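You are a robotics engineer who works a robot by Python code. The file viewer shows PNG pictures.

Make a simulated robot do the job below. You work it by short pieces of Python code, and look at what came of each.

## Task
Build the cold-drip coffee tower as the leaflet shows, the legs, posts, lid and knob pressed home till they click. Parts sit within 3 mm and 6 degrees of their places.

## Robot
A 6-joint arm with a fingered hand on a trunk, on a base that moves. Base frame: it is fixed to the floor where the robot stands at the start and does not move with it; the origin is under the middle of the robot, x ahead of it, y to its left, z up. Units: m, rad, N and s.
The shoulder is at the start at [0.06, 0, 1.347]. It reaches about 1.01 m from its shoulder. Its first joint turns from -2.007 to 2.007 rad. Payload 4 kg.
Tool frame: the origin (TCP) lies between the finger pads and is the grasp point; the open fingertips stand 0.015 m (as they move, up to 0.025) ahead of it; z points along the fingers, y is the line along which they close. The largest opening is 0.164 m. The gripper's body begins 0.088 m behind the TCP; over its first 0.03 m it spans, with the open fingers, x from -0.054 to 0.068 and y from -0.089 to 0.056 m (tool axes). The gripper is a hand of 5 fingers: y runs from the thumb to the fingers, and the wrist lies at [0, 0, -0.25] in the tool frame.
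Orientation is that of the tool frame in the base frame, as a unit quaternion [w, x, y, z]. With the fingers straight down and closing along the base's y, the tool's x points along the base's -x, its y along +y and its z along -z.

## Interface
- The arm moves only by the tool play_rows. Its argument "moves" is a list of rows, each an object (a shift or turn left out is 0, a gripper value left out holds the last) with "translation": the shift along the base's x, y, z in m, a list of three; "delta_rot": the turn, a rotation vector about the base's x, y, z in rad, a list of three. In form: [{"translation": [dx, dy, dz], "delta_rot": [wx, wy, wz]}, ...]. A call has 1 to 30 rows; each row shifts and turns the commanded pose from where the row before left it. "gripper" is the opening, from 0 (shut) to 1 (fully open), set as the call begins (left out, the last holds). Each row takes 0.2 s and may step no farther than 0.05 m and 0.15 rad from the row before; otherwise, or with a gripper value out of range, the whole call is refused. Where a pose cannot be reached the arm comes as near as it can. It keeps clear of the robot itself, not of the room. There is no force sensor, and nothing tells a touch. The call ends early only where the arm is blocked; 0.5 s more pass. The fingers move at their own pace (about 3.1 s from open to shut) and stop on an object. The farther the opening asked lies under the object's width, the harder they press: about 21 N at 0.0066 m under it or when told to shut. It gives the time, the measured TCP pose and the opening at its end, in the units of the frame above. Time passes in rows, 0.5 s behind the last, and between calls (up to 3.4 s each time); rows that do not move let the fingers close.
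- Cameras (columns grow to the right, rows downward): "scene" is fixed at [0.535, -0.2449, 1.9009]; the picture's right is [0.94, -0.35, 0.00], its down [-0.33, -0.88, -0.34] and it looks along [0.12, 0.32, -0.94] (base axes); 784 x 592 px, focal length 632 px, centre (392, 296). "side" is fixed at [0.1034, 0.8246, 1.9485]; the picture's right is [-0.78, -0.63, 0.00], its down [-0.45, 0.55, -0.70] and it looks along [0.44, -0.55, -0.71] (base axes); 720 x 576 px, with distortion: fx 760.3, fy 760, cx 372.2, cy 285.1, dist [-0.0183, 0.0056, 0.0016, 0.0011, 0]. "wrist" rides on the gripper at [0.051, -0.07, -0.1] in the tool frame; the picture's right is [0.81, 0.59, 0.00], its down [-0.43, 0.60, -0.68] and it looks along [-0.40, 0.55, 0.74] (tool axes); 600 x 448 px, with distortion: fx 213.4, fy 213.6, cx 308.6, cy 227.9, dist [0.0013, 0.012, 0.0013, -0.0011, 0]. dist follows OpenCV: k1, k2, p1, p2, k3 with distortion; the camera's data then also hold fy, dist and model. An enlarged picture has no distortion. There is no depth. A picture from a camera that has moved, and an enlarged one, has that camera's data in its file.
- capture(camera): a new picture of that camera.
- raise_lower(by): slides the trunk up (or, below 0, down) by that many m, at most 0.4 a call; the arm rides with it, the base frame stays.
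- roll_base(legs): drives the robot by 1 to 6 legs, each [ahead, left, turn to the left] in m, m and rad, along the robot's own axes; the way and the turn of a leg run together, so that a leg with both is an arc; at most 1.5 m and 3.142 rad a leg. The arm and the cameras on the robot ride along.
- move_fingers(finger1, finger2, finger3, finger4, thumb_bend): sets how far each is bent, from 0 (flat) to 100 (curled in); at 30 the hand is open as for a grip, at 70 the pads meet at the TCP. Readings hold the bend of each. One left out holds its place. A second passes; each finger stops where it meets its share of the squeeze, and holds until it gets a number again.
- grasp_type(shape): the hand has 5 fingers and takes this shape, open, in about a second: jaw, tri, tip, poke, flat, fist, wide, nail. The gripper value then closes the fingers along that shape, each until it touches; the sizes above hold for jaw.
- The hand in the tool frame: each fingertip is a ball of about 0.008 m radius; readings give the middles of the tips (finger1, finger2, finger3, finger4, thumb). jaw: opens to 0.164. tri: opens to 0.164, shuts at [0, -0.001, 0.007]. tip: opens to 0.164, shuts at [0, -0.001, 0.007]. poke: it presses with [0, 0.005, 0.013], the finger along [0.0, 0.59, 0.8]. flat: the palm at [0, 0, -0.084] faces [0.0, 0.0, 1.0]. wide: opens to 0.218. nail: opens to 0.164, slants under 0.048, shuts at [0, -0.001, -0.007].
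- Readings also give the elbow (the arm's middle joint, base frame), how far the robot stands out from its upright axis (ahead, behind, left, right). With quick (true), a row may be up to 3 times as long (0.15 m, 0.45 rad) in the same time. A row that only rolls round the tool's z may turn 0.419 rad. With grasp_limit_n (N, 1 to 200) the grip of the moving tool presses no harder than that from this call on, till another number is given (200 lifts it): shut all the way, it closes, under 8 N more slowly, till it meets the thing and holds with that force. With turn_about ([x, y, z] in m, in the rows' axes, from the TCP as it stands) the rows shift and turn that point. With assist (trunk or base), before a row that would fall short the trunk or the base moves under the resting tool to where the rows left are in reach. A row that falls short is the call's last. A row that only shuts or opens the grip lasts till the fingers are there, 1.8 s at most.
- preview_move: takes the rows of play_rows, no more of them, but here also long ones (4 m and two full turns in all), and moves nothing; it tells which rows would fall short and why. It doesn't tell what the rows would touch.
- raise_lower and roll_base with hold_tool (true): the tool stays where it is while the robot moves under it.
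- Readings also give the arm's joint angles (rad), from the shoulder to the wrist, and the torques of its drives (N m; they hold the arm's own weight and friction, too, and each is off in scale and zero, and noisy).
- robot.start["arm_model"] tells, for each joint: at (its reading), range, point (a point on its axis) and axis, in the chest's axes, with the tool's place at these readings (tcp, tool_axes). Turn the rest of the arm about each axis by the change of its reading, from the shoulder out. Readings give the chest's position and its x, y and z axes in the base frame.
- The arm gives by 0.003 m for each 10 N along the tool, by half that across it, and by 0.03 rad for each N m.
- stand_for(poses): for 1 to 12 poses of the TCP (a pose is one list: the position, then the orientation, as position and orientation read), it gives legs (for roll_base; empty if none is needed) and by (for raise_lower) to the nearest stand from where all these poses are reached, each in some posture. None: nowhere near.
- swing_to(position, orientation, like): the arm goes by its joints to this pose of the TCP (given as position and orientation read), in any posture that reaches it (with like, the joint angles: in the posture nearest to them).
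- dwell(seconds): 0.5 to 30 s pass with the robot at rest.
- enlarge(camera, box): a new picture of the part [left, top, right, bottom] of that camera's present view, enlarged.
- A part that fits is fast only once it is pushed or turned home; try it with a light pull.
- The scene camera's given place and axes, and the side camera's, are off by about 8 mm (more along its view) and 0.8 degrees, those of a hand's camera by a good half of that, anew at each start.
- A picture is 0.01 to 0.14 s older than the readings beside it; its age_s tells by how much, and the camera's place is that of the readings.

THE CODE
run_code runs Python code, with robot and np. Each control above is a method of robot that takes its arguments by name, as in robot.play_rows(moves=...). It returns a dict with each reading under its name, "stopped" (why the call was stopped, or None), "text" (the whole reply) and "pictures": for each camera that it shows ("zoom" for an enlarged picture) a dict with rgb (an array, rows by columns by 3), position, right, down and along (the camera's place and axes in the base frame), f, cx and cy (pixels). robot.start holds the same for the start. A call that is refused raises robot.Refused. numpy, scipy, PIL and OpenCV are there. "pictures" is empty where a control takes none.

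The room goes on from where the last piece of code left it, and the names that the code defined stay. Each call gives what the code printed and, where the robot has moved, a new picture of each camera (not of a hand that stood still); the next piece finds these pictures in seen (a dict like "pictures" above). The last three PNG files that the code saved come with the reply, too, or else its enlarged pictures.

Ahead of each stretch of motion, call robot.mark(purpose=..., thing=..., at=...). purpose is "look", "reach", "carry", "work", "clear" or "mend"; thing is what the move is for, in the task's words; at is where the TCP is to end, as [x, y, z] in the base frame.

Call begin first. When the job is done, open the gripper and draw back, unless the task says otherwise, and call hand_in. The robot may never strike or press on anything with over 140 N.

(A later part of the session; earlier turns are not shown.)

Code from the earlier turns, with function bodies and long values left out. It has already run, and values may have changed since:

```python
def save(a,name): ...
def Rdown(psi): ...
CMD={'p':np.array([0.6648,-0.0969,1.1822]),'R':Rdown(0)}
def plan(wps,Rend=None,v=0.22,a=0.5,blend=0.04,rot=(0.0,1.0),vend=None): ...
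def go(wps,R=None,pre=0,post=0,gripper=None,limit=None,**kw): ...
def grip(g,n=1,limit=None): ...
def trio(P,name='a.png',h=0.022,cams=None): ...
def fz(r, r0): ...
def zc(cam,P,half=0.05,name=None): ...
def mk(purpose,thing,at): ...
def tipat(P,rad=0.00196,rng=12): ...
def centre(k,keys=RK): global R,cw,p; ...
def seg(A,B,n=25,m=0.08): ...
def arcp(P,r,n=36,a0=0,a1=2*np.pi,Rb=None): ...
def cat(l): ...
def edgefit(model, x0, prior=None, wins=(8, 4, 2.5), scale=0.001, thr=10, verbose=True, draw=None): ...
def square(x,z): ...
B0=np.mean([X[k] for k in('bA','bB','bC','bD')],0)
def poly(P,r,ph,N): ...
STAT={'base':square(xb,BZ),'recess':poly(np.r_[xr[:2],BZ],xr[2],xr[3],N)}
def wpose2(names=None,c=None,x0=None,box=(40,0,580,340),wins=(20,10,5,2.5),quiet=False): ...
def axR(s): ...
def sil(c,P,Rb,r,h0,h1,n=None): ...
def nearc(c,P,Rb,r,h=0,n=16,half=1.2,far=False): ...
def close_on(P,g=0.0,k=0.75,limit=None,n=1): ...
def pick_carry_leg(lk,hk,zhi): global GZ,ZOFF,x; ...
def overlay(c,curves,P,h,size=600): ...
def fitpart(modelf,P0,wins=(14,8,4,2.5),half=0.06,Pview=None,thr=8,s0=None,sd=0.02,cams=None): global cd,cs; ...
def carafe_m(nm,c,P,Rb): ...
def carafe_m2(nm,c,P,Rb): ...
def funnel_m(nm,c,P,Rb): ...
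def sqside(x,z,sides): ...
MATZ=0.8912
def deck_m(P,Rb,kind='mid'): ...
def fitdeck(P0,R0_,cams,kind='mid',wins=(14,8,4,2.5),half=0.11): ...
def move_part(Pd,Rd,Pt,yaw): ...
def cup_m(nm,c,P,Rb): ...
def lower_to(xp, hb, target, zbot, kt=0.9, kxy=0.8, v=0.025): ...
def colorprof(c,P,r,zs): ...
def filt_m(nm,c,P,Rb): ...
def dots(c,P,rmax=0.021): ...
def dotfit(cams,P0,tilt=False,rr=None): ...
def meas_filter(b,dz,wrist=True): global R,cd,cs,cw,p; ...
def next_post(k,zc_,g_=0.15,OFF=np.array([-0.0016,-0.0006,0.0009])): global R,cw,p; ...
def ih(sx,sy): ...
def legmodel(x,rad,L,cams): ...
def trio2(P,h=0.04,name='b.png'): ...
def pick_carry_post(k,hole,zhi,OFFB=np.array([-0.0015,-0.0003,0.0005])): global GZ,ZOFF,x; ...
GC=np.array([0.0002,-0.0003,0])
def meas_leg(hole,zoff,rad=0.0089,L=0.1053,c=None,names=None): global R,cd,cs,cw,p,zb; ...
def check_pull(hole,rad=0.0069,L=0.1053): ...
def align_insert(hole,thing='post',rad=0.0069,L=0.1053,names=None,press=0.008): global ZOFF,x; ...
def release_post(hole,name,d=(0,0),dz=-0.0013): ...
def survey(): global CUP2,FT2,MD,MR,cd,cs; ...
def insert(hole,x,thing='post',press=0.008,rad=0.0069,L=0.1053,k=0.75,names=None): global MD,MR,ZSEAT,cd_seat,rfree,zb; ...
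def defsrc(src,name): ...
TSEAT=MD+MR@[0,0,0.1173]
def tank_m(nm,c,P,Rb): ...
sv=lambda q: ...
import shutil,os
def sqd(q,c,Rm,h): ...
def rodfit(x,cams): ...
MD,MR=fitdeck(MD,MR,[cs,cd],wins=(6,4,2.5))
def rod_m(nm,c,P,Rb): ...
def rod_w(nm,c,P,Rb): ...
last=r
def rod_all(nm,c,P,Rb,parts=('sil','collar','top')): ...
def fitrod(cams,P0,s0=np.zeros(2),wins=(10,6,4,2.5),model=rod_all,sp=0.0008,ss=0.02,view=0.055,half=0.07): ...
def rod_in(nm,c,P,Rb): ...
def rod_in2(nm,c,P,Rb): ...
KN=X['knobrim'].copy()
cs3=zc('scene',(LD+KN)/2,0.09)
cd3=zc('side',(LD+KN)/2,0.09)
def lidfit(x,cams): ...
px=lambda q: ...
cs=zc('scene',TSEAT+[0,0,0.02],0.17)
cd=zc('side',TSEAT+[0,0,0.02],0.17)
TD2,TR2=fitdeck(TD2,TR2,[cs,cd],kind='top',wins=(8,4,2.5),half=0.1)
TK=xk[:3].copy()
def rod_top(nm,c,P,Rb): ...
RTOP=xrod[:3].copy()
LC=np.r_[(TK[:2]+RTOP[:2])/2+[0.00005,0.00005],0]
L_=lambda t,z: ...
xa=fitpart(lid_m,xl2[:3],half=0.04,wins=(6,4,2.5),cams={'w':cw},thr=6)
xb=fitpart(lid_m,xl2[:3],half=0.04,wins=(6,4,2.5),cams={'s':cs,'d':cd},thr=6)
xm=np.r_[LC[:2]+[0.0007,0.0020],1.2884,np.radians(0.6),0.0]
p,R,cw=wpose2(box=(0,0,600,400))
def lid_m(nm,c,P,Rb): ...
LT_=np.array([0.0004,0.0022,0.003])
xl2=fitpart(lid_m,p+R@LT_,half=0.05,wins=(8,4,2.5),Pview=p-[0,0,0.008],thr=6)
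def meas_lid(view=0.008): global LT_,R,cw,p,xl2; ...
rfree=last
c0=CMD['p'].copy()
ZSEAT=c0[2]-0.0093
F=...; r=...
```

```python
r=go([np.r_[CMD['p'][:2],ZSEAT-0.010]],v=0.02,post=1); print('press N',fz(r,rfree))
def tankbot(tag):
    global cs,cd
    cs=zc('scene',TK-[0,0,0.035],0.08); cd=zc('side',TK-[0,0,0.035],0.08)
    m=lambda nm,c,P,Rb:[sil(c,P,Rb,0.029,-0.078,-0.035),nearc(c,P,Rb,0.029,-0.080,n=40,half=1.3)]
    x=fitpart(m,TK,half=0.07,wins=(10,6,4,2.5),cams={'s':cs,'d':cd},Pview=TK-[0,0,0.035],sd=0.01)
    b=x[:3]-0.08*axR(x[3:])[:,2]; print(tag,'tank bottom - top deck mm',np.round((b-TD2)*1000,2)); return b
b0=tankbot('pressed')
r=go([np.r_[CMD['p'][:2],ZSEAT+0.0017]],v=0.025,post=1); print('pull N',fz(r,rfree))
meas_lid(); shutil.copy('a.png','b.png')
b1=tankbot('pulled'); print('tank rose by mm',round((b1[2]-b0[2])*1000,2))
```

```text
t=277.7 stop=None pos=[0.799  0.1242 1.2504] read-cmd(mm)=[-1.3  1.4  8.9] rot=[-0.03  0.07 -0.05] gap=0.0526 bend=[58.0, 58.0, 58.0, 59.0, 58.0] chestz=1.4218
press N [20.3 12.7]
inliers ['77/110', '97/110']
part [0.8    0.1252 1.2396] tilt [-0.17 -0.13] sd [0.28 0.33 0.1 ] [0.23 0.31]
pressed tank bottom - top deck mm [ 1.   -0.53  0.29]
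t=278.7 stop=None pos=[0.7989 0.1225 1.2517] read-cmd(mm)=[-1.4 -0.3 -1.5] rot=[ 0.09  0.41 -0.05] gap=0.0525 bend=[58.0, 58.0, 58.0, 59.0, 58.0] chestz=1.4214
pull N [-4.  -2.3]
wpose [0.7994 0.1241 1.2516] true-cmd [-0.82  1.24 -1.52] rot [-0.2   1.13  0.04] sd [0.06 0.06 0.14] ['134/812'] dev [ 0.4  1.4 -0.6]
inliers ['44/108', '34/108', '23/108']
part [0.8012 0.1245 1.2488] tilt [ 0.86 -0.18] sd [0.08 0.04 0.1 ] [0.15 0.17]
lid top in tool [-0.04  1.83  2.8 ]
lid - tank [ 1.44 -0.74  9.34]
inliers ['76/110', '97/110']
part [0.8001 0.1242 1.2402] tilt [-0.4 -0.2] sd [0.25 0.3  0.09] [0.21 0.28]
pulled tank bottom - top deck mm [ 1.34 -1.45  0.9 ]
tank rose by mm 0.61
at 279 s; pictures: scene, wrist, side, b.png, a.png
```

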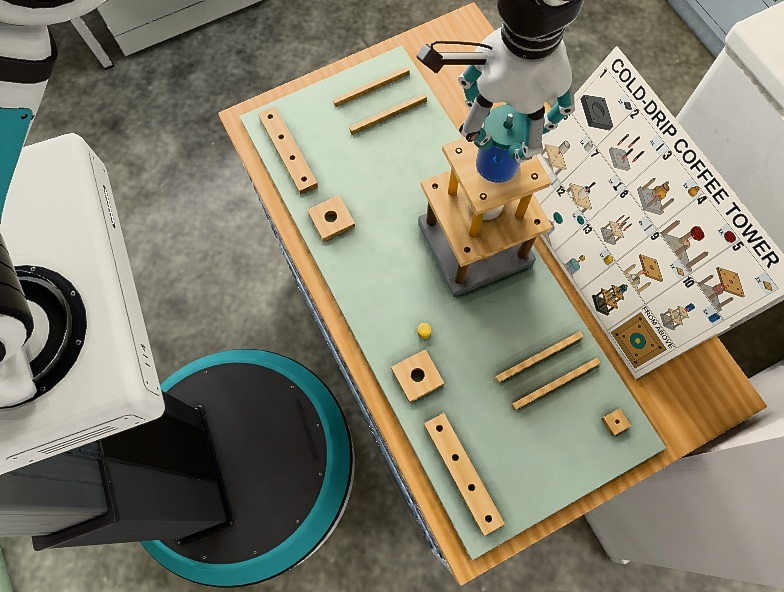

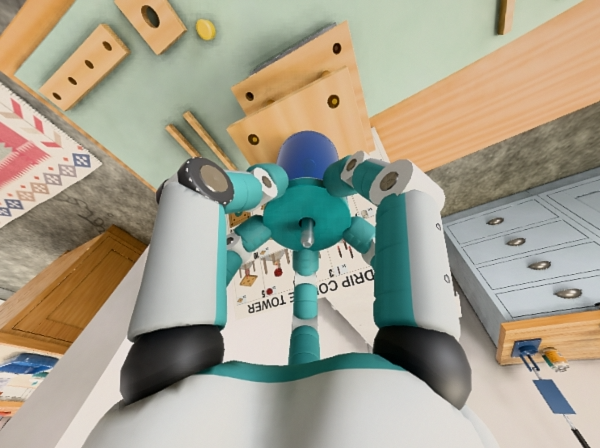

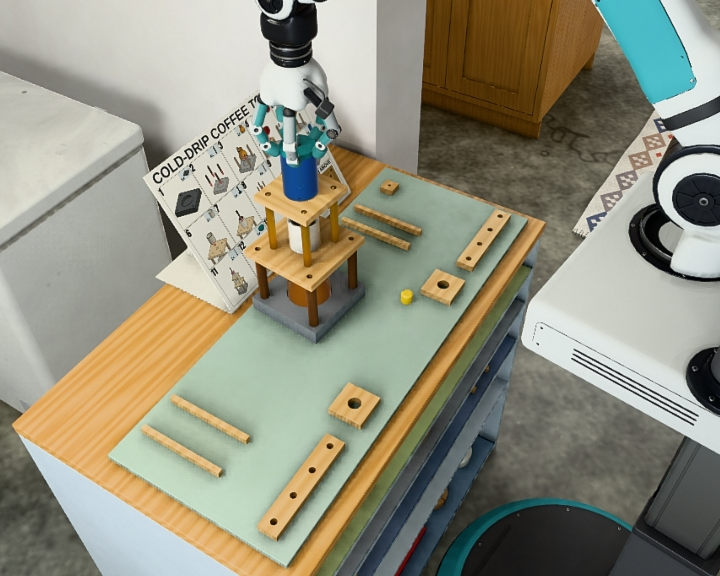

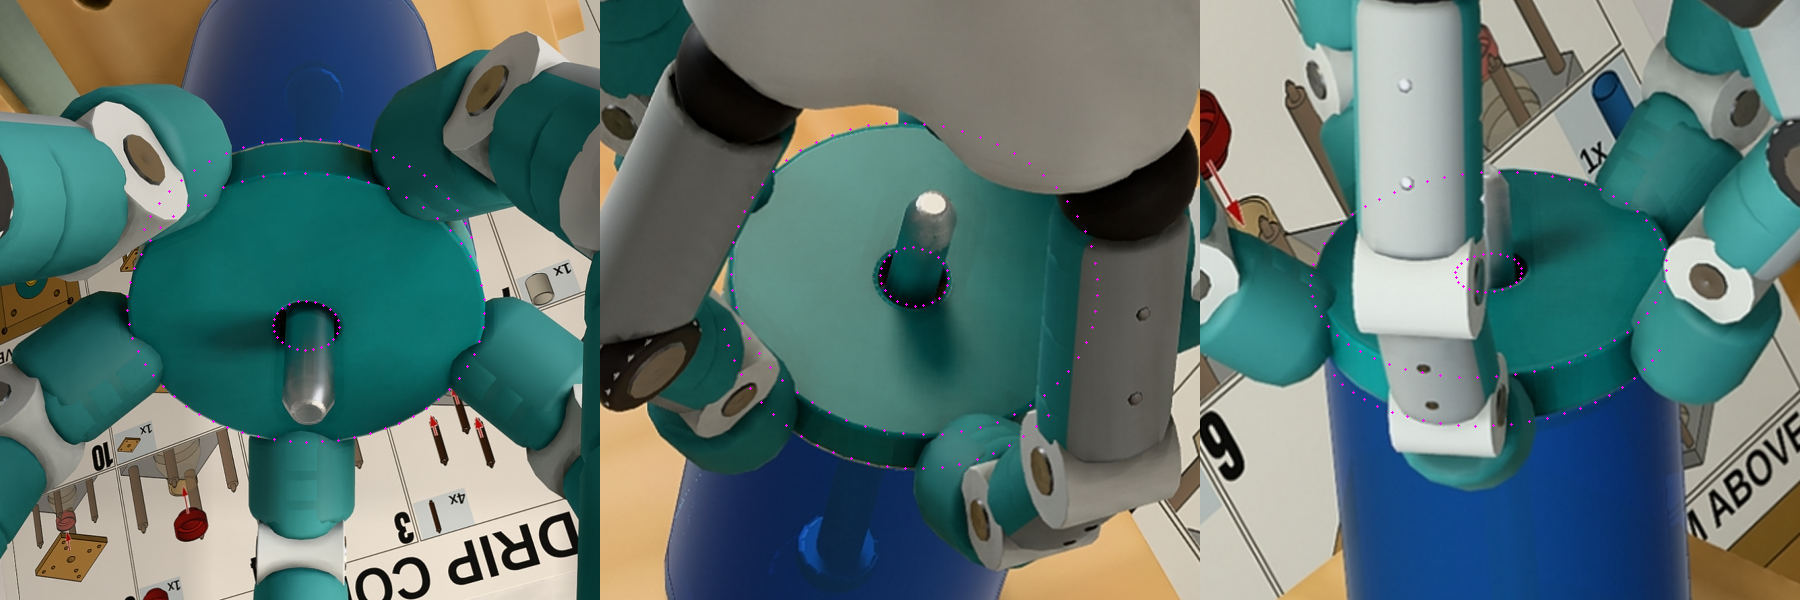

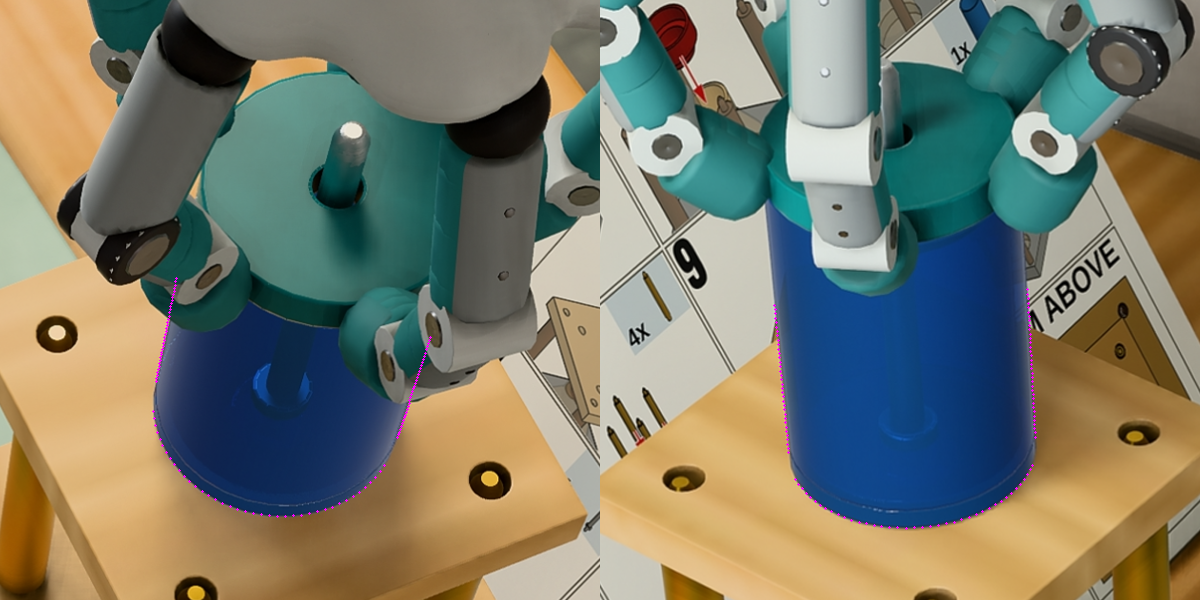

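```python
cs=zc('scene',TSEAT,0.11); cd=zc('side',TSEAT,0.11)
TD2,TR2=fitdeck(TD2,TR2,[cs,cd],kind='top',wins=(8,4,2.5),half=0.1); STAT['topdeck']=deck_m(TD2,TR2,'top')
print('top deck - axis',np.round((TD2-B0)[:2]*1000,2),'tank bottom - deck',np.round((b1-TD2)*1000,2))
d=((TD2[:2]+B0[:2])/2-b1[:2])*0.7; print(d)
r=go([CMD['p']+np.r_[d,0.0015]],v=0.01,post=1); print('pull N',fz(r,rfree))
b2=tankbot('pulled more'); print('tank rose by mm',round((b2[2]-b0[2])*1000,2))
xl3=fitpart(lid_m,np.r_[b2[:2],b2[2]+0.0893],half=0.05,wins=(8,4,2.5),cams={'s':cs,'d':cd},thr=6); print('lid top - tank bottom',np.round((xl3[:3]-b2)*1000,2))
trio(TK-[0,0,0.035],'b.png',0.07,(cs,cd))
```

```text
inliers ['98/160', '90/160']
deck [0.7998 0.1254 1.1593] yaw -87.23 normal tilt [0.04 0.02] sd [0.04 0.04 0.06]
top deck - axis [ 0.27 -0.3 ] tank bottom - deck [ 0.82 -0.95  0.86]
[-0.0007  0.0008]
t=279.4 stop=None pos=[0.7978 0.124  1.2542] read-cmd(mm)=[-1.8  0.4 -0.5] rot=[-0.05  0.23 -0.05] gap=0.0524 bend=[58.0, 58.0, 58.0, 58.0, 58.0] chestz=1.4216
pull N [-3.3 -2.1]
inliers ['68/110', '96/110']
part [0.7987 0.125  1.2423] tilt [-1.23 -0.01] sd [0.25 0.27 0.09] [0.21 0.25]
pulled more tank bottom - top deck mm [ 0.63 -0.44  3.01]
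tank rose by mm 2.77
inliers ['30/108', '35/108']
part [0.7999 0.1248 1.2514] tilt [0.83 0.58] sd [0.1  0.08 0.14] [0.37 0.29]
lid top - tank bottom [-0.55 -0.16 89.02]
at 279 s; pictures: scene, wrist, side, a.png, b.png
```

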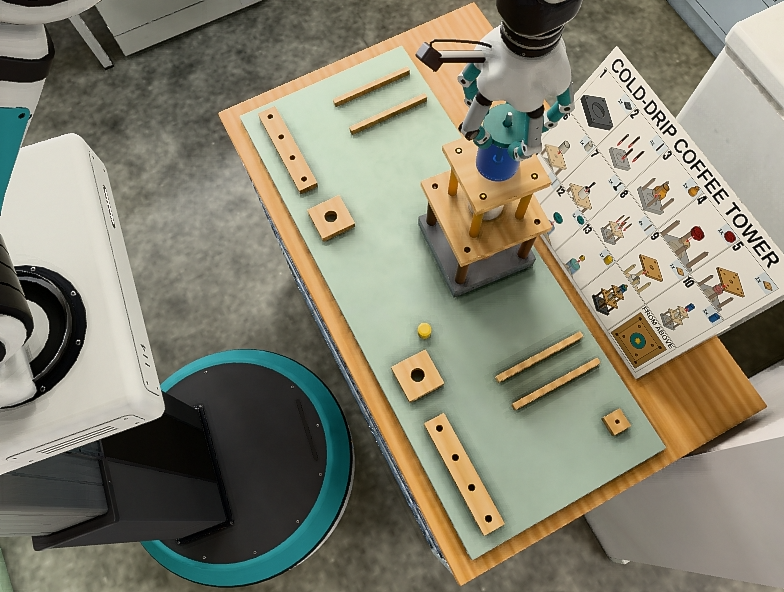

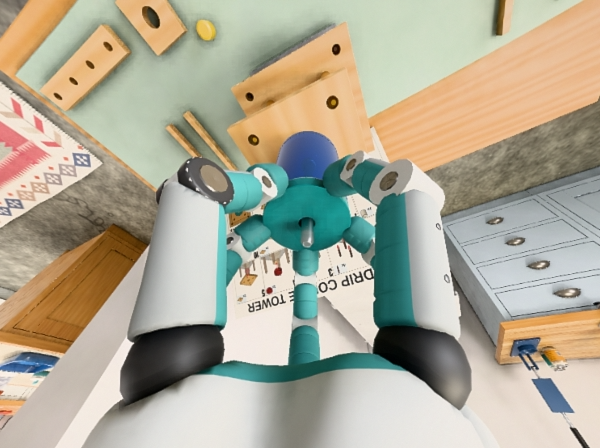

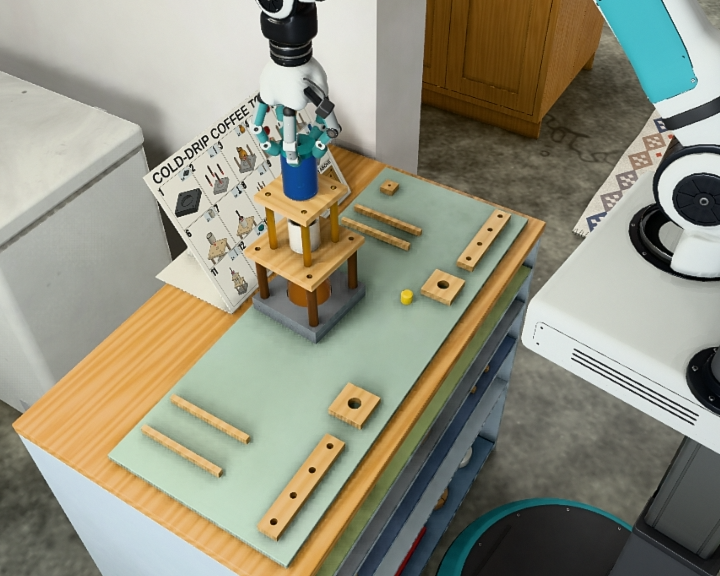

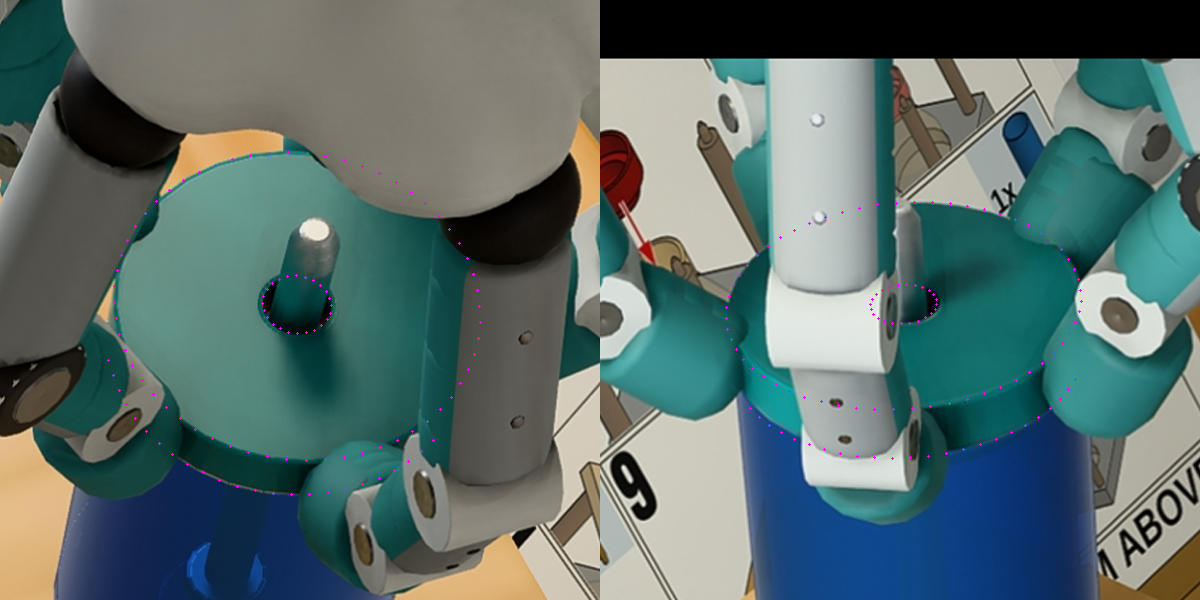

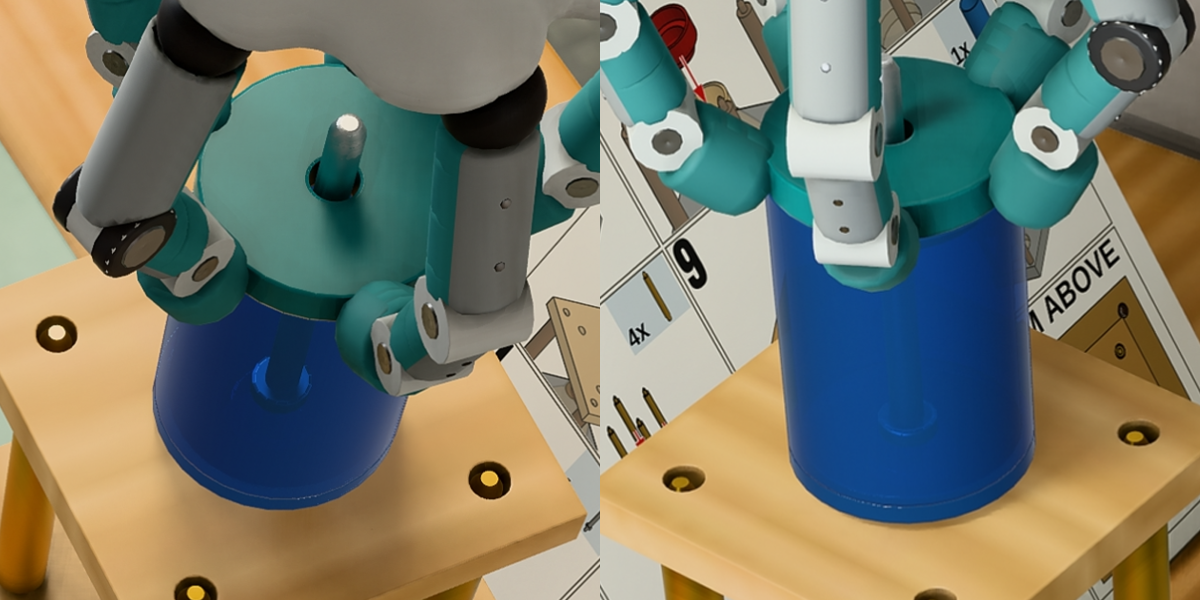

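```python
r=go([CMD['p']+[-0.0006,0.0007,-0.0006],CMD['p']+[-0.0006,0.0007,-0.0036]],v=0.012,blend=0.0004,post=1); print('N',fz(r,rfree))
b3=tankbot('set down')
assert abs(b3[2]-b0[2])<0.0007
mk('clear','teal lid',CMD['p']+[0,0,0.05])
r=grip(0.345)
PSI=-62.0; RP=Rdown(PSI)
TG=np.r_[KN[:2],MATZ+0.0125+0.0066]-RP@GC; g=TG-np.array([-0.0012,0.0004,0.0008])+[0,0,0.028]; c0=CMD['p'].copy()
L_=lambda t,z:np.r_[c0[:2]+(g[:2]-c0[:2])*t,z]
w=[L_(0,1.32),L_(0.75,1.31),L_(1.03,1.20),np.r_[L_(1.03,0)[:2],1.02],g]; kw=dict(v=0.22,a=0.33,blend=[0.022,0.05,0.05,0.02],rot=(0.15,0.5))
rows,pe,Re=plan(w,RP,**kw); pv=robot.preview_move(moves=rows[:30])['text'].split('\n')[0]; print(pv); assert 'every row' in pv
Q=c0+np.cumsum([r_['translation'] for r_ in rows],0)
for q in Q: print(np.round(q,3),'axis',round(np.linalg.norm((q-TK)[:2]),3),'mid',round(sqd(q,MD,MR,0.075),3),'top',round(sqd(q,TD2,TR2,0.055),3))
mk('reach','yellow knob',TG)
r=go(w,RP,post=1,**kw)
cs=zc('scene',TSEAT+[0,0,0.03],0.15); cd=zc('side',TSEAT+[0,0,0.03],0.15)
TD2,TR2=fitdeck(TD2,TR2,[cs,cd],kind='top',wins=(8,4,2.5),half=0.1); STAT['topdeck']=deck_m(TD2,TR2,'top')
b4=tankbot('free')
xl3=fitpart(lid_m,np.r_[b4[:2],b4[2]+0.0893],half=0.05,wins=(8,4,2.5),cams={'s':cs,'d':cd},thr=6); print('lid top - tank bottom',np.round((xl3[:3]-b4)*1000,2),'lid - axis',np.round((xl3[:2]-B0[:2])*1000,2))
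shutil.copy('a.png','b.png')
STAT.pop('tankrim'); STAT['lidtop']=arcp(xl3[:3]-[0,0,0.0003],0.0289,60)
RT2=tipat(RTOP-[0,0,0.0003],0.0026)
p,R,cw=wpose2(box=(0,0,600,400))
def knob_m(nm,c,P,Rb):
    # P: middle of the knob's top
    return [arcp(P,0.0079,32,Rb=Rb),sil(c,P,Rb,0.011,-0.021,-0.0045,n=12),nearc(c,P,Rb,0.011,-0.0217,n=20,half=1.3),nearc(c,P,Rb,0.011,-0.0118,n=14,half=1.1)]
xn=fitpart(knob_m,KN,half=0.025,wins=(8,4,2.5),Pview=KN-[0,0,0.01],thr=5); print('grip target - tcp',np.round((np.r_[xn[:2],MATZ+0.0191]-R@GC-p)*1000,2))
```

```text
t=280.5 stop=None pos=[0.7971 0.1247 1.2509] read-cmd(mm)=[-1.9  0.4 -0.2] rot=[-0.05  0.23 -0.05] gap=0.0526 bend=[58.0, 58.0, 58.0, 59.0, 58.0] chestz=1.4217
N [2. 0.]
inliers ['82/110', '90/110']
part [0.7985 0.1253 1.2396] tilt [-0.48 -0.73] sd [0.23 0.29 0.09] [0.2  0.27]
set down tank bottom - top deck mm [-0.67  0.96  0.31]
t=282.1 stop=None pos=[0.797  0.1239 1.2494] read-cmd(mm)=[-2.  -0.4 -1.7] rot=[-0.05  0.23 -0.05] gap=0.075 bend=[52.0, 51.0, 51.0, 52.0, 52.0] chestz=1.4216
every row is in reach
[0.799 0.124 1.257] axis 0.001 mid 0.0 top 0.0
[0.799 0.124 1.275] axis 0.001 mid 0.0 top 0.0
[0.798 0.124 1.305] axis 0.002 mid 0.0 top 0.0
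[0.772 0.102 1.317] axis 0.036 mid 0.0 top 0.0
[0.74  0.075 1.314] axis 0.078 mid 0.0 top 0.007
[0.709 0.048 1.306] axis 0.119 mid 0.02 top 0.043
[0.685 0.028 1.278] axis 0.15 mid 0.048 top 0.074
[0.671 0.016 1.24 ] axis 0.169 mid 0.066 top 0.092
[0.661 0.008 1.2  ] axis 0.182 mid 0.079 top 0.105
[0.657 0.004 1.159] axis 0.187 mid 0.084 top 0.11
[0.657 0.004 1.116] axis 0.187 mid 0.084 top 0.111
[0.657 0.004 1.074] axis 0.187 mid 0.084 top 0.111
[0.657 0.004 1.032] axis 0.187 mid 0.084 top 0.11
[0.659 0.005 0.992] axis 0.185 mid 0.082 top 0.109
[0.66  0.007 0.962] axis 0.183 mid 0.08 top 0.107
[0.661 0.007 0.944] axis 0.182 mid 0.079 top 0.105
[0.661 0.008 0.938] axis 0.182 mid 0.079 top 0.105
t=286.7 stop=None pos=[0.6596 0.0079 0.9374] read-cmd(mm)=[-1.6  0.3 -0.1] rot=[0.   0.   0.25] gap=0.0745 bend=[52.0, 51.0, 51.0, 52.0, 52.0] chestz=1.4212
inliers ['102/160', '89/160']
deck [0.7997 0.1255 1.1593] yaw -87.21 normal tilt [0.04 0.02] sd [0.04 0.04 0.06]
inliers ['110/110', '99/110']
part [0.7989 0.1261 1.2396] tilt [-0.23 -0.2 ] sd [0.18 0.23 0.08] [0.17 0.22]
free tank bottom - top deck mm [-0.56  0.84  0.27]
inliers ['78/108', '84/108']
part [0.7991 0.1263 1.2489] tilt [ 0.93 -0.01] sd [0.05 0.04 0.06] [0.15 0.17]
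lid top - tank bottom [-0.04 -0.04 89.35] lid - axis [-0.4   0.61]
scene not found (np.float64(0.002655234128133646), np.float64(0.309666290199782))
side not found (np.float64(0.0026450908954490917), np.float64(0.8830010703270808))
wpose [0.6588 0.0094 0.9383] true-cmd [-2.47  1.78  0.76] rot [-0.11  0.02  0.22] sd [0.22 0.09 0.3 ] ['80/752'] dev [-0.1  1.1  1. ]
inliers ['73/90', '23/90', '42/90']
part [0.6595 0.0082 0.913 ] tilt [-1.41  0.59] sd [0.12 0.05 0.18] [0.26 0.25]
grip target - tcp [  1.09  -1.28 -27.96]
at 287 s; pictures: scene, wrist, side, b.png, a.png
```

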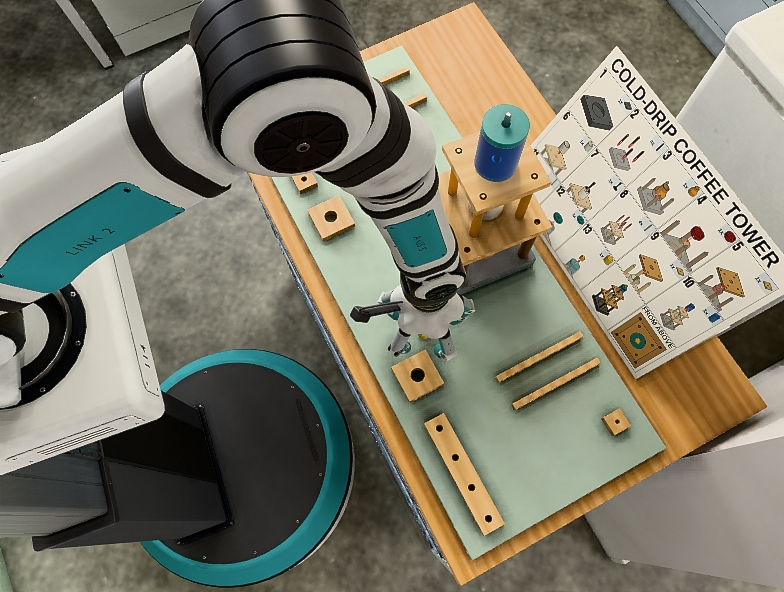

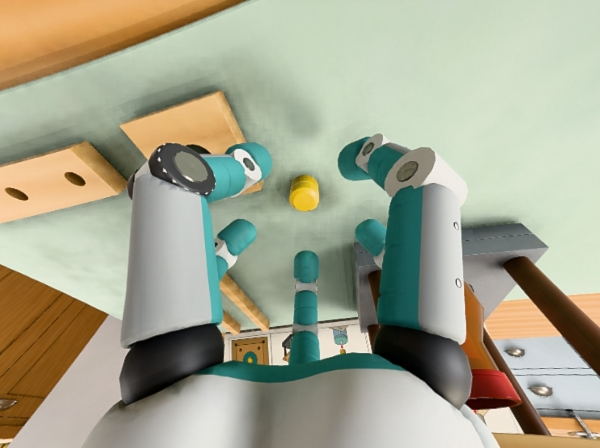

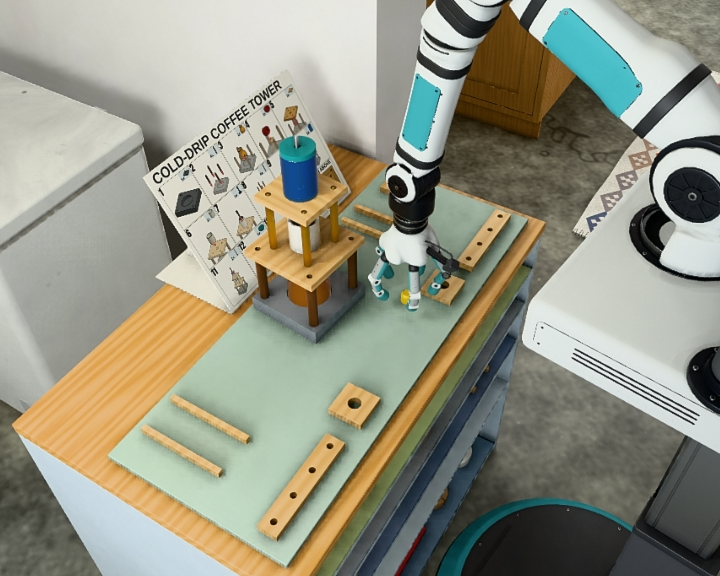

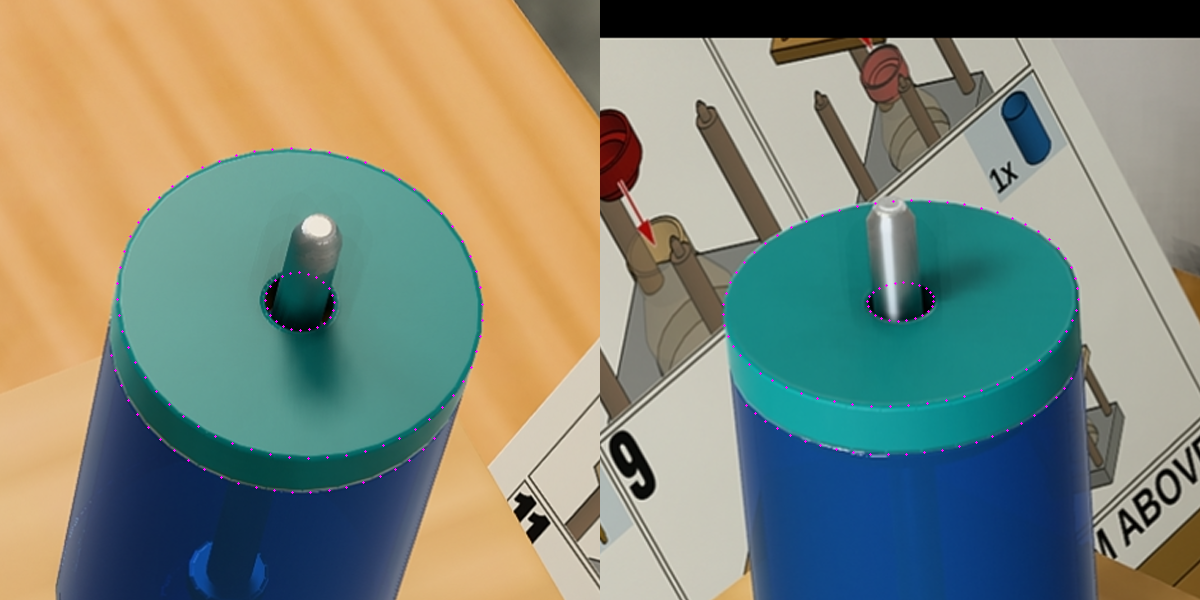

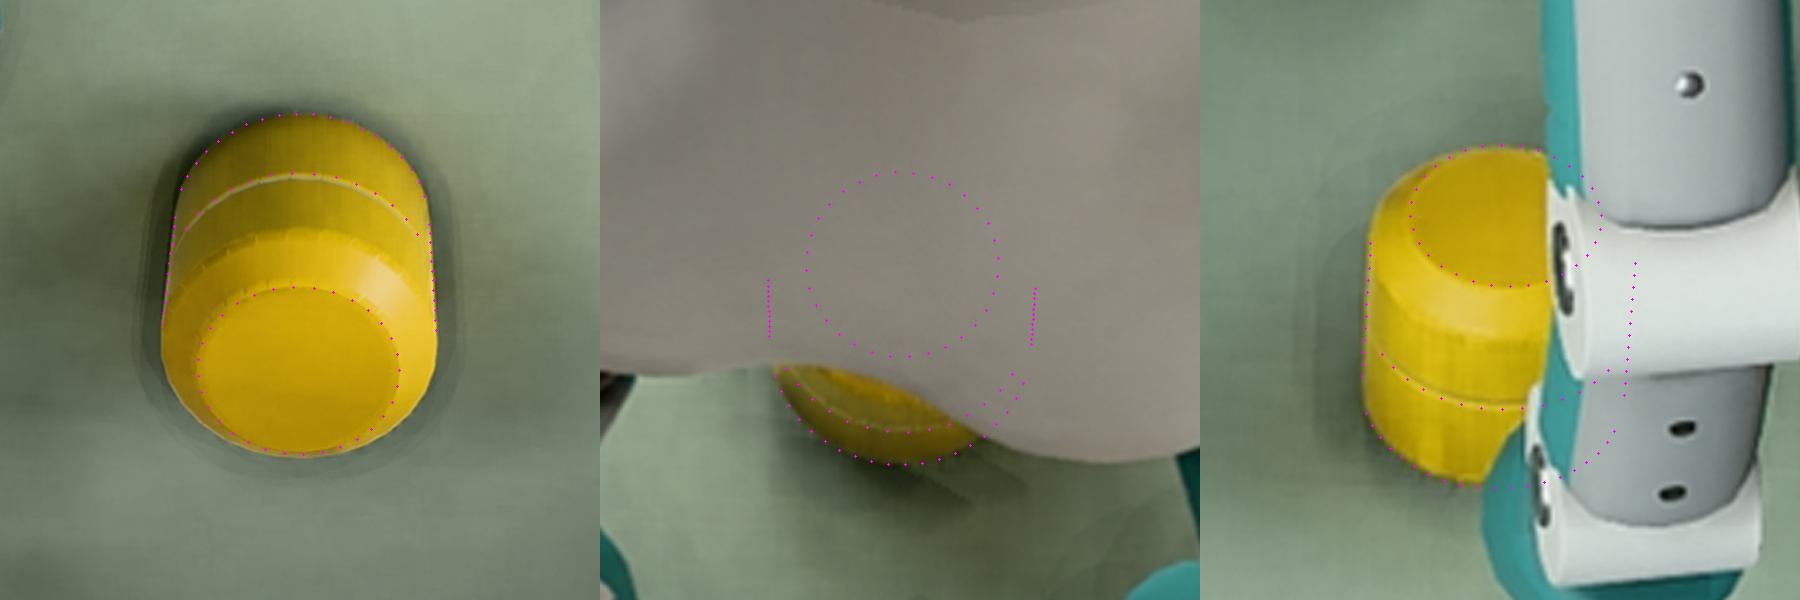

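```python
def knob_free(x,cams):
    P=x[:3];Rb=np.eye(3);o=[]
    for nm,c in cams.items():
        Pq=P+(x[8:11] if nm=='w' else 0)
        l=[arcp(Pq,x[3],32),sil(c,Pq,Rb,x[4],-0.020,-0.0045,n=12),nearc(c,Pq,Rb,x[4]-0.0002,x[5],n=20,half=1.3),nearc(c,Pq,Rb,x[4],x[6],n=14,half=1.1),nearc(c,Pq,Rb,x[4],x[7],n=14,half=1.1)]
        o.append((c,)+cat(l))
    return o
x0=np.r_[KN[:2],0.913,0.0079,0.011,-0.0217,-0.0118,-0.004,0,0,0]
cams={'w':cw,'s':cs3,'d':cd3}
KD=edgefit(lambda x:knob_free(x,cams),x0,prior=lambda x:np.r_[(x-x0)[3:8]/0.001,x[8:11]/0.0007],wins=(6,4,2.5),thr=5); print(np.round(KD*1000,2),np.round(edgefit.sd*1000,2))
save(np.hstack([overlay(c,[Q],KN-[0,0,0.01],0.02) for c,Q,T in knob_free(KD,cams)]),'b.png')
cs=zc('scene',RTOP-[0,0,0.01],0.05); cd=zc('side',RTOP-[0,0,0.01],0.05)
def rod_top2(nm,c,P,Rb): return [sil(c,P,Rb,0.004,-0.017,-0.004,n=16),arcp(P-Rb[:,2]*0.0003,0.0026,24,Rb=Rb)]
xrod=fitpart(rod_top2,np.r_[xl3[:2]+[0.0002,0.0002],1.2676],half=0.02,wins=(8,4,2.5),cams={'s':cs,'d':cd},Pview=RTOP-[0,0,0.008],sd=0.005)
RTOP=xrod[:3].copy(); STAT['rodtop']=arcp(RTOP-[0,0,0.0003],0.0026,24); print('rod top - axis',np.round((RTOP-B0)[:2]*1000,2),'rod - lid',np.round((RTOP-xl3[:3])*1000,2))
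```

```text
inliers ['78/104', '83/104', '86/104']
[659.84   8.05 912.46   7.99  11.02 -21.16 -11.25  -3.25  -0.38   0.06   0.4 ] [0.04 0.05 0.14 0.04 0.04 0.14 0.17 0.16 0.32 0.08 0.53]
inliers ['34/56', '42/56']
part [0.7995 0.1267 1.2681] tilt [0.01 0.07] sd [0.06 0.07 0.23] [0.26 0.32]
rod top - axis [-0.03  1.04] rod - lid [ 0.36  0.43 19.13]
at 287 s; pictures: b.png, a.png
```

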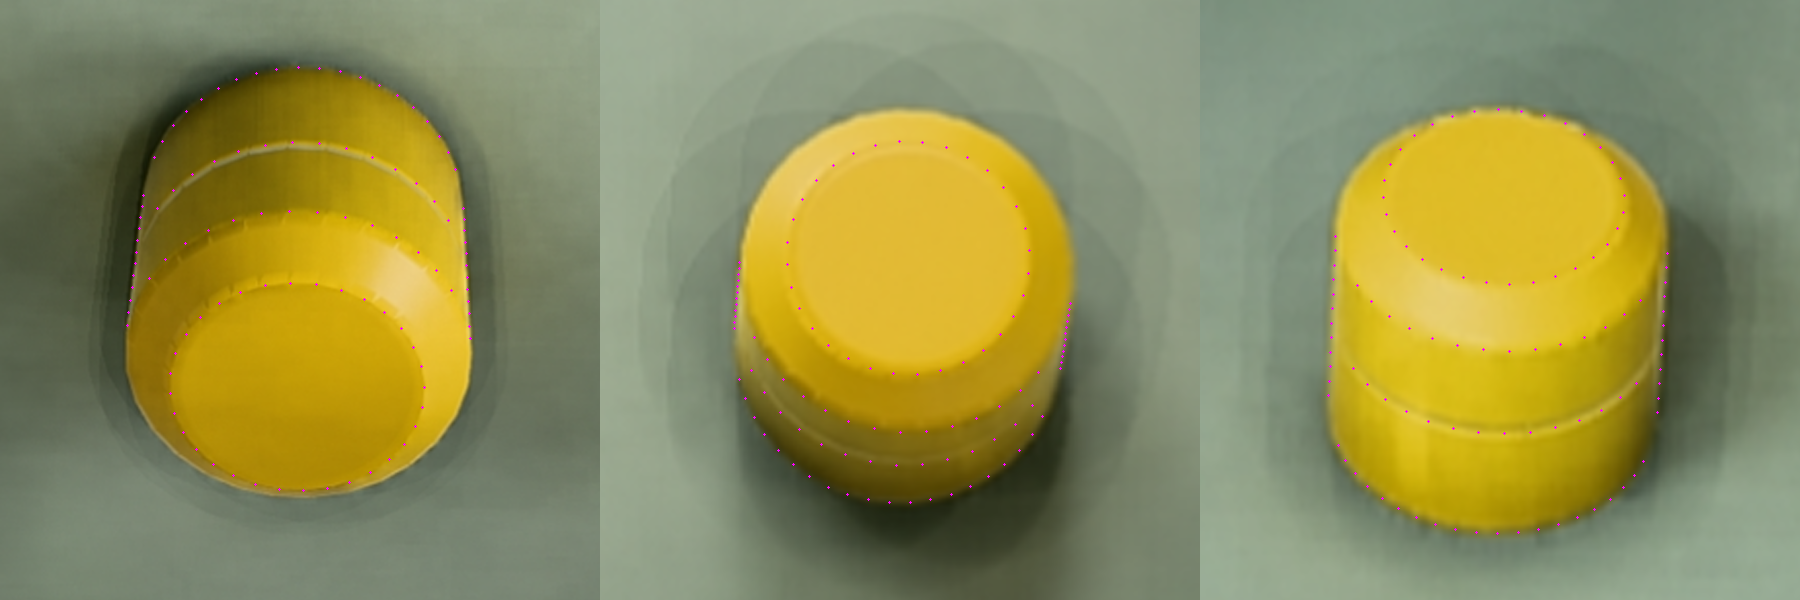

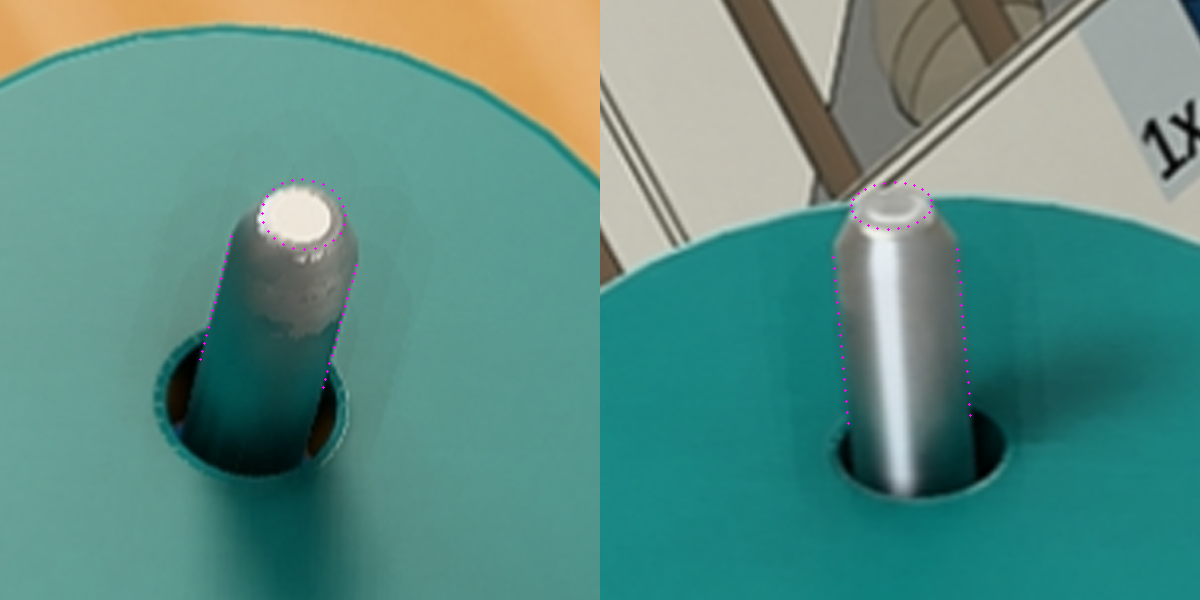

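```python
RTOP[2]=1.2676; STAT['rodtop']=arcp(RTOP-[0,0,0.0003],0.0026,24)
def knob_m(nm,c,P,Rb):
    return [arcp(P,0.008,32,Rb=Rb),sil(c,P,Rb,0.011,-0.020,-0.0045,n=12),nearc(c,P,Rb,0.0108,-0.02116,n=20,half=1.3),nearc(c,P,Rb,0.011,-0.01125,n=14,half=1.1),nearc(c,P,Rb,0.011,-0.00325,n=14,half=1.1)]
KN=KD[:3].copy(); STAT['knobrim']=cat(knob_m('w',cw,KN,np.eye(3)))
p,R,cw=wpose2(box=(0,0,600,400))
d=np.r_[KN[:2],MATZ+0.0188]-R@GC-p; print(np.round(d*1000,2)); d[:2]*=0.7
r=go([CMD['p']+d],v=0.04,a=0.15,gripper=0.175,post=1)
p,R,cw=wpose2(box=(0,0,600,400))
xn=fitpart(knob_m,KN,half=0.03,wins=(8,4,2.5),Pview=KN-[0,0,0.01],thr=5,cams={'w':cw},sd=0.002); e=R.T@(xn[:3]-p); print('knob top in tool',np.round(e*1000,2))
if -0.0042<e[2]<-0.0008 and np.linalg.norm(e[:2]-GC[:2])<0.003:
    r=close_on(xn[:3],limit=200,n=5); print(r['fingertips'])
    STAT.pop('knobrim')
    p,R,cw=wpose2(box=(0,0,600,400))
    xn=fitpart(knob_m,p+R@np.r_[GC[:2],e[2]],half=0.03,wins=(14,8,4,2.5),thr=5,cams={'w':cw},sd=0.01); print('knob top in tool',np.round(R.T@(xn[:3]-p)*1000,2))
```

```text
wpose [0.6591 0.0093 0.9379] true-cmd [-2.07  1.66  0.4 ] rot [0.01 0.05 0.27] sd [0.15 0.08 0.24] ['123/808'] dev [0.3 0.9 0.7]
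[  1.05  -1.29 -27.9 ]
t=288.3 stop=None pos=[0.6627 0.006  0.9113] read-cmd(mm)=[ 0.7 -0.7  1.7] rot=[0.   0.   0.15] gap=0.0361 bend=[64.0, 63.0, 64.0, 63.0, 61.0] chestz=1.4212
wpose [0.6604 0.0076 0.9119] true-cmd [-1.51  0.86  2.27] rot [0.12 0.28 0.23] sd [0.15 0.05 0.19] ['89/808'] dev [-1.7  0.8  0.3]
inliers ['61/104']
part [0.6595 0.0082 0.9131] tilt [ 1.04 -0.03] sd [0.17 0.04 0.22] [0.25 0.13]
knob top in tool [ 0.98 -0.59 -1.18]
t=290.2 stop=None pos=[0.6592 0.0075 0.9103] read-cmd(mm)=[-2.3  0.3  0.7] rot=[0.   0.   0.15] gap=0.0164 bend=[67.0, 66.0, 66.0, 67.0, 66.0] chestz=1.4212
[[0.0156, -0.0054, 0.0061], [0.0101, 0.0128, 0.0058], [-0.0101, 0.0123, 0.0061], [-0.0139, -0.0052, 0.0069], [0.0008, -0.0155, 0.0058]]
wpose [0.6607 0.0081 0.9109] true-cmd [-0.8   0.93  1.33] rot [ 0.04 -0.02  0.2 ] sd [0.27 0.23 0.29] ['54/704'] dev [ 1.6  0.5 -0.2]
inliers ['11/104']
part [0.6554 0.0087 0.9185] tilt [ 0.8  -1.77] sd [0.48 0.11 0.64] [0.83 0.44]
knob top in tool [ 3.02 -4.37 -7.56]
at 290 s; pictures: scene, wrist, side, a.png
```

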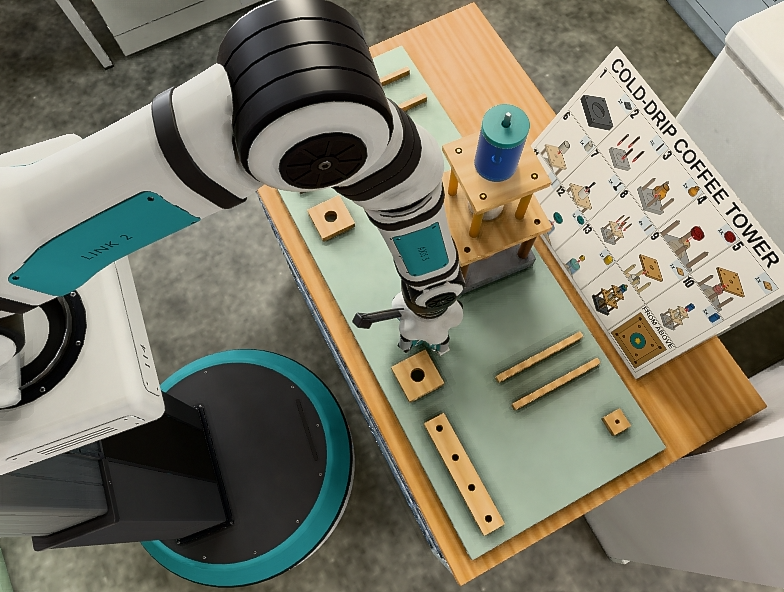

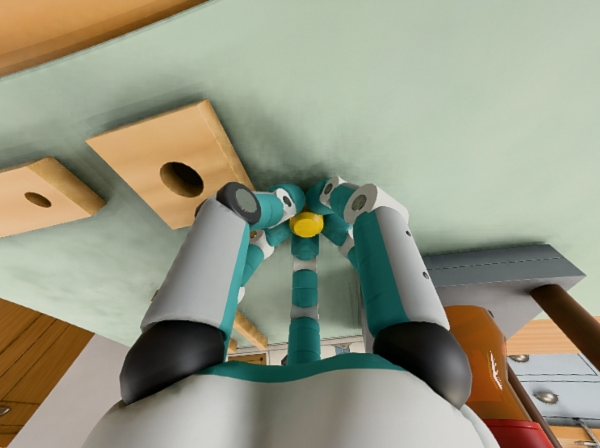

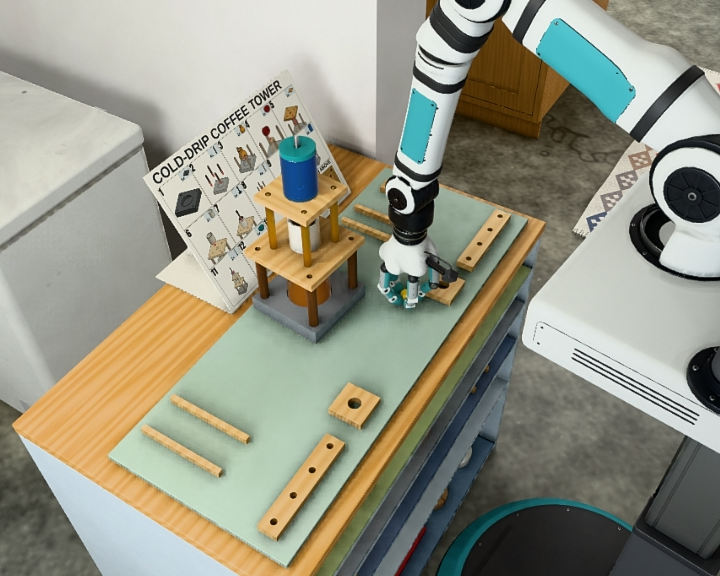

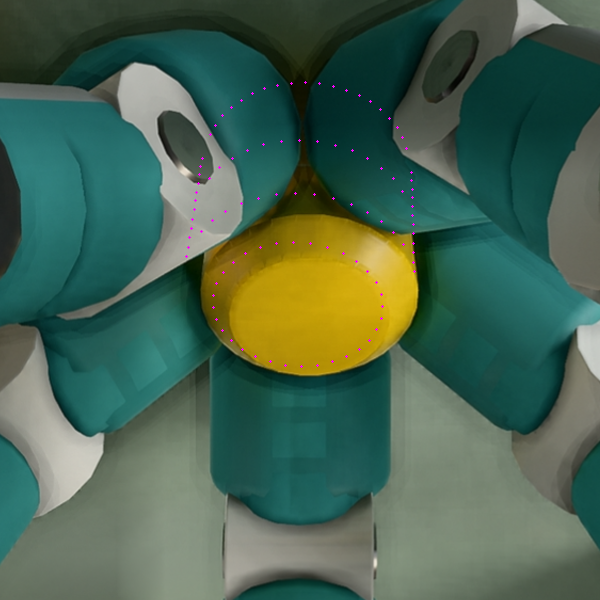

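```python
def knob_t(nm,c,P,Rb):
    if nm=='w': return [arcp(P,0.008,48,Rb=Rb),nearc(c,P,Rb,0.011,-0.00325,n=48,half=2.3)]
    return [arcp(P,0.008,32,Rb=Rb),arcp(P-Rb[:,2]*0.00325,0.011,32,Rb=Rb),nearc(c,P,Rb,0.0108,-0.02116,n=20,half=1.3),nearc(c,P,Rb,0.011,-0.01125,n=14,half=1.1)]
for e0 in ([0.0,0.0,-0.002],[0.0,0.001,-0.0015],[0,0.001,-0.003]):
    xn=fitpart(knob_t,p+R@np.array(e0),half=0.018,wins=(10,6,4,2.5),thr=5,cams={'w':cw},sd=0.02); print('knob top in tool',np.round(R.T@(xn[:3]-p)*1000,2),np.round(np.degrees((R.T@axR(xn[3:])[:,2])[:2]),2))
```

```text
inliers ['68/96']
part [0.6616 0.0089 0.9138] tilt [0.58 0.25] sd [0.27 0.05 0.3 ] [0.57 0.39]
knob top in tool [ 0.26  1.16 -2.87] [-0.03  0.67]
inliers ['68/96']
part [0.6616 0.0089 0.9138] tilt [0.57 0.25] sd [0.27 0.05 0.3 ] [0.57 0.39]
knob top in tool [ 0.25  1.17 -2.84] [-0.02  0.66]
inliers ['68/96']
part [0.6616 0.0089 0.9138] tilt [0.58 0.25] sd [0.26 0.05 0.3 ] [0.57 0.39]
knob top in tool [ 0.26  1.16 -2.86] [-0.03  0.66]
at 290 s; pictures: a.png
```

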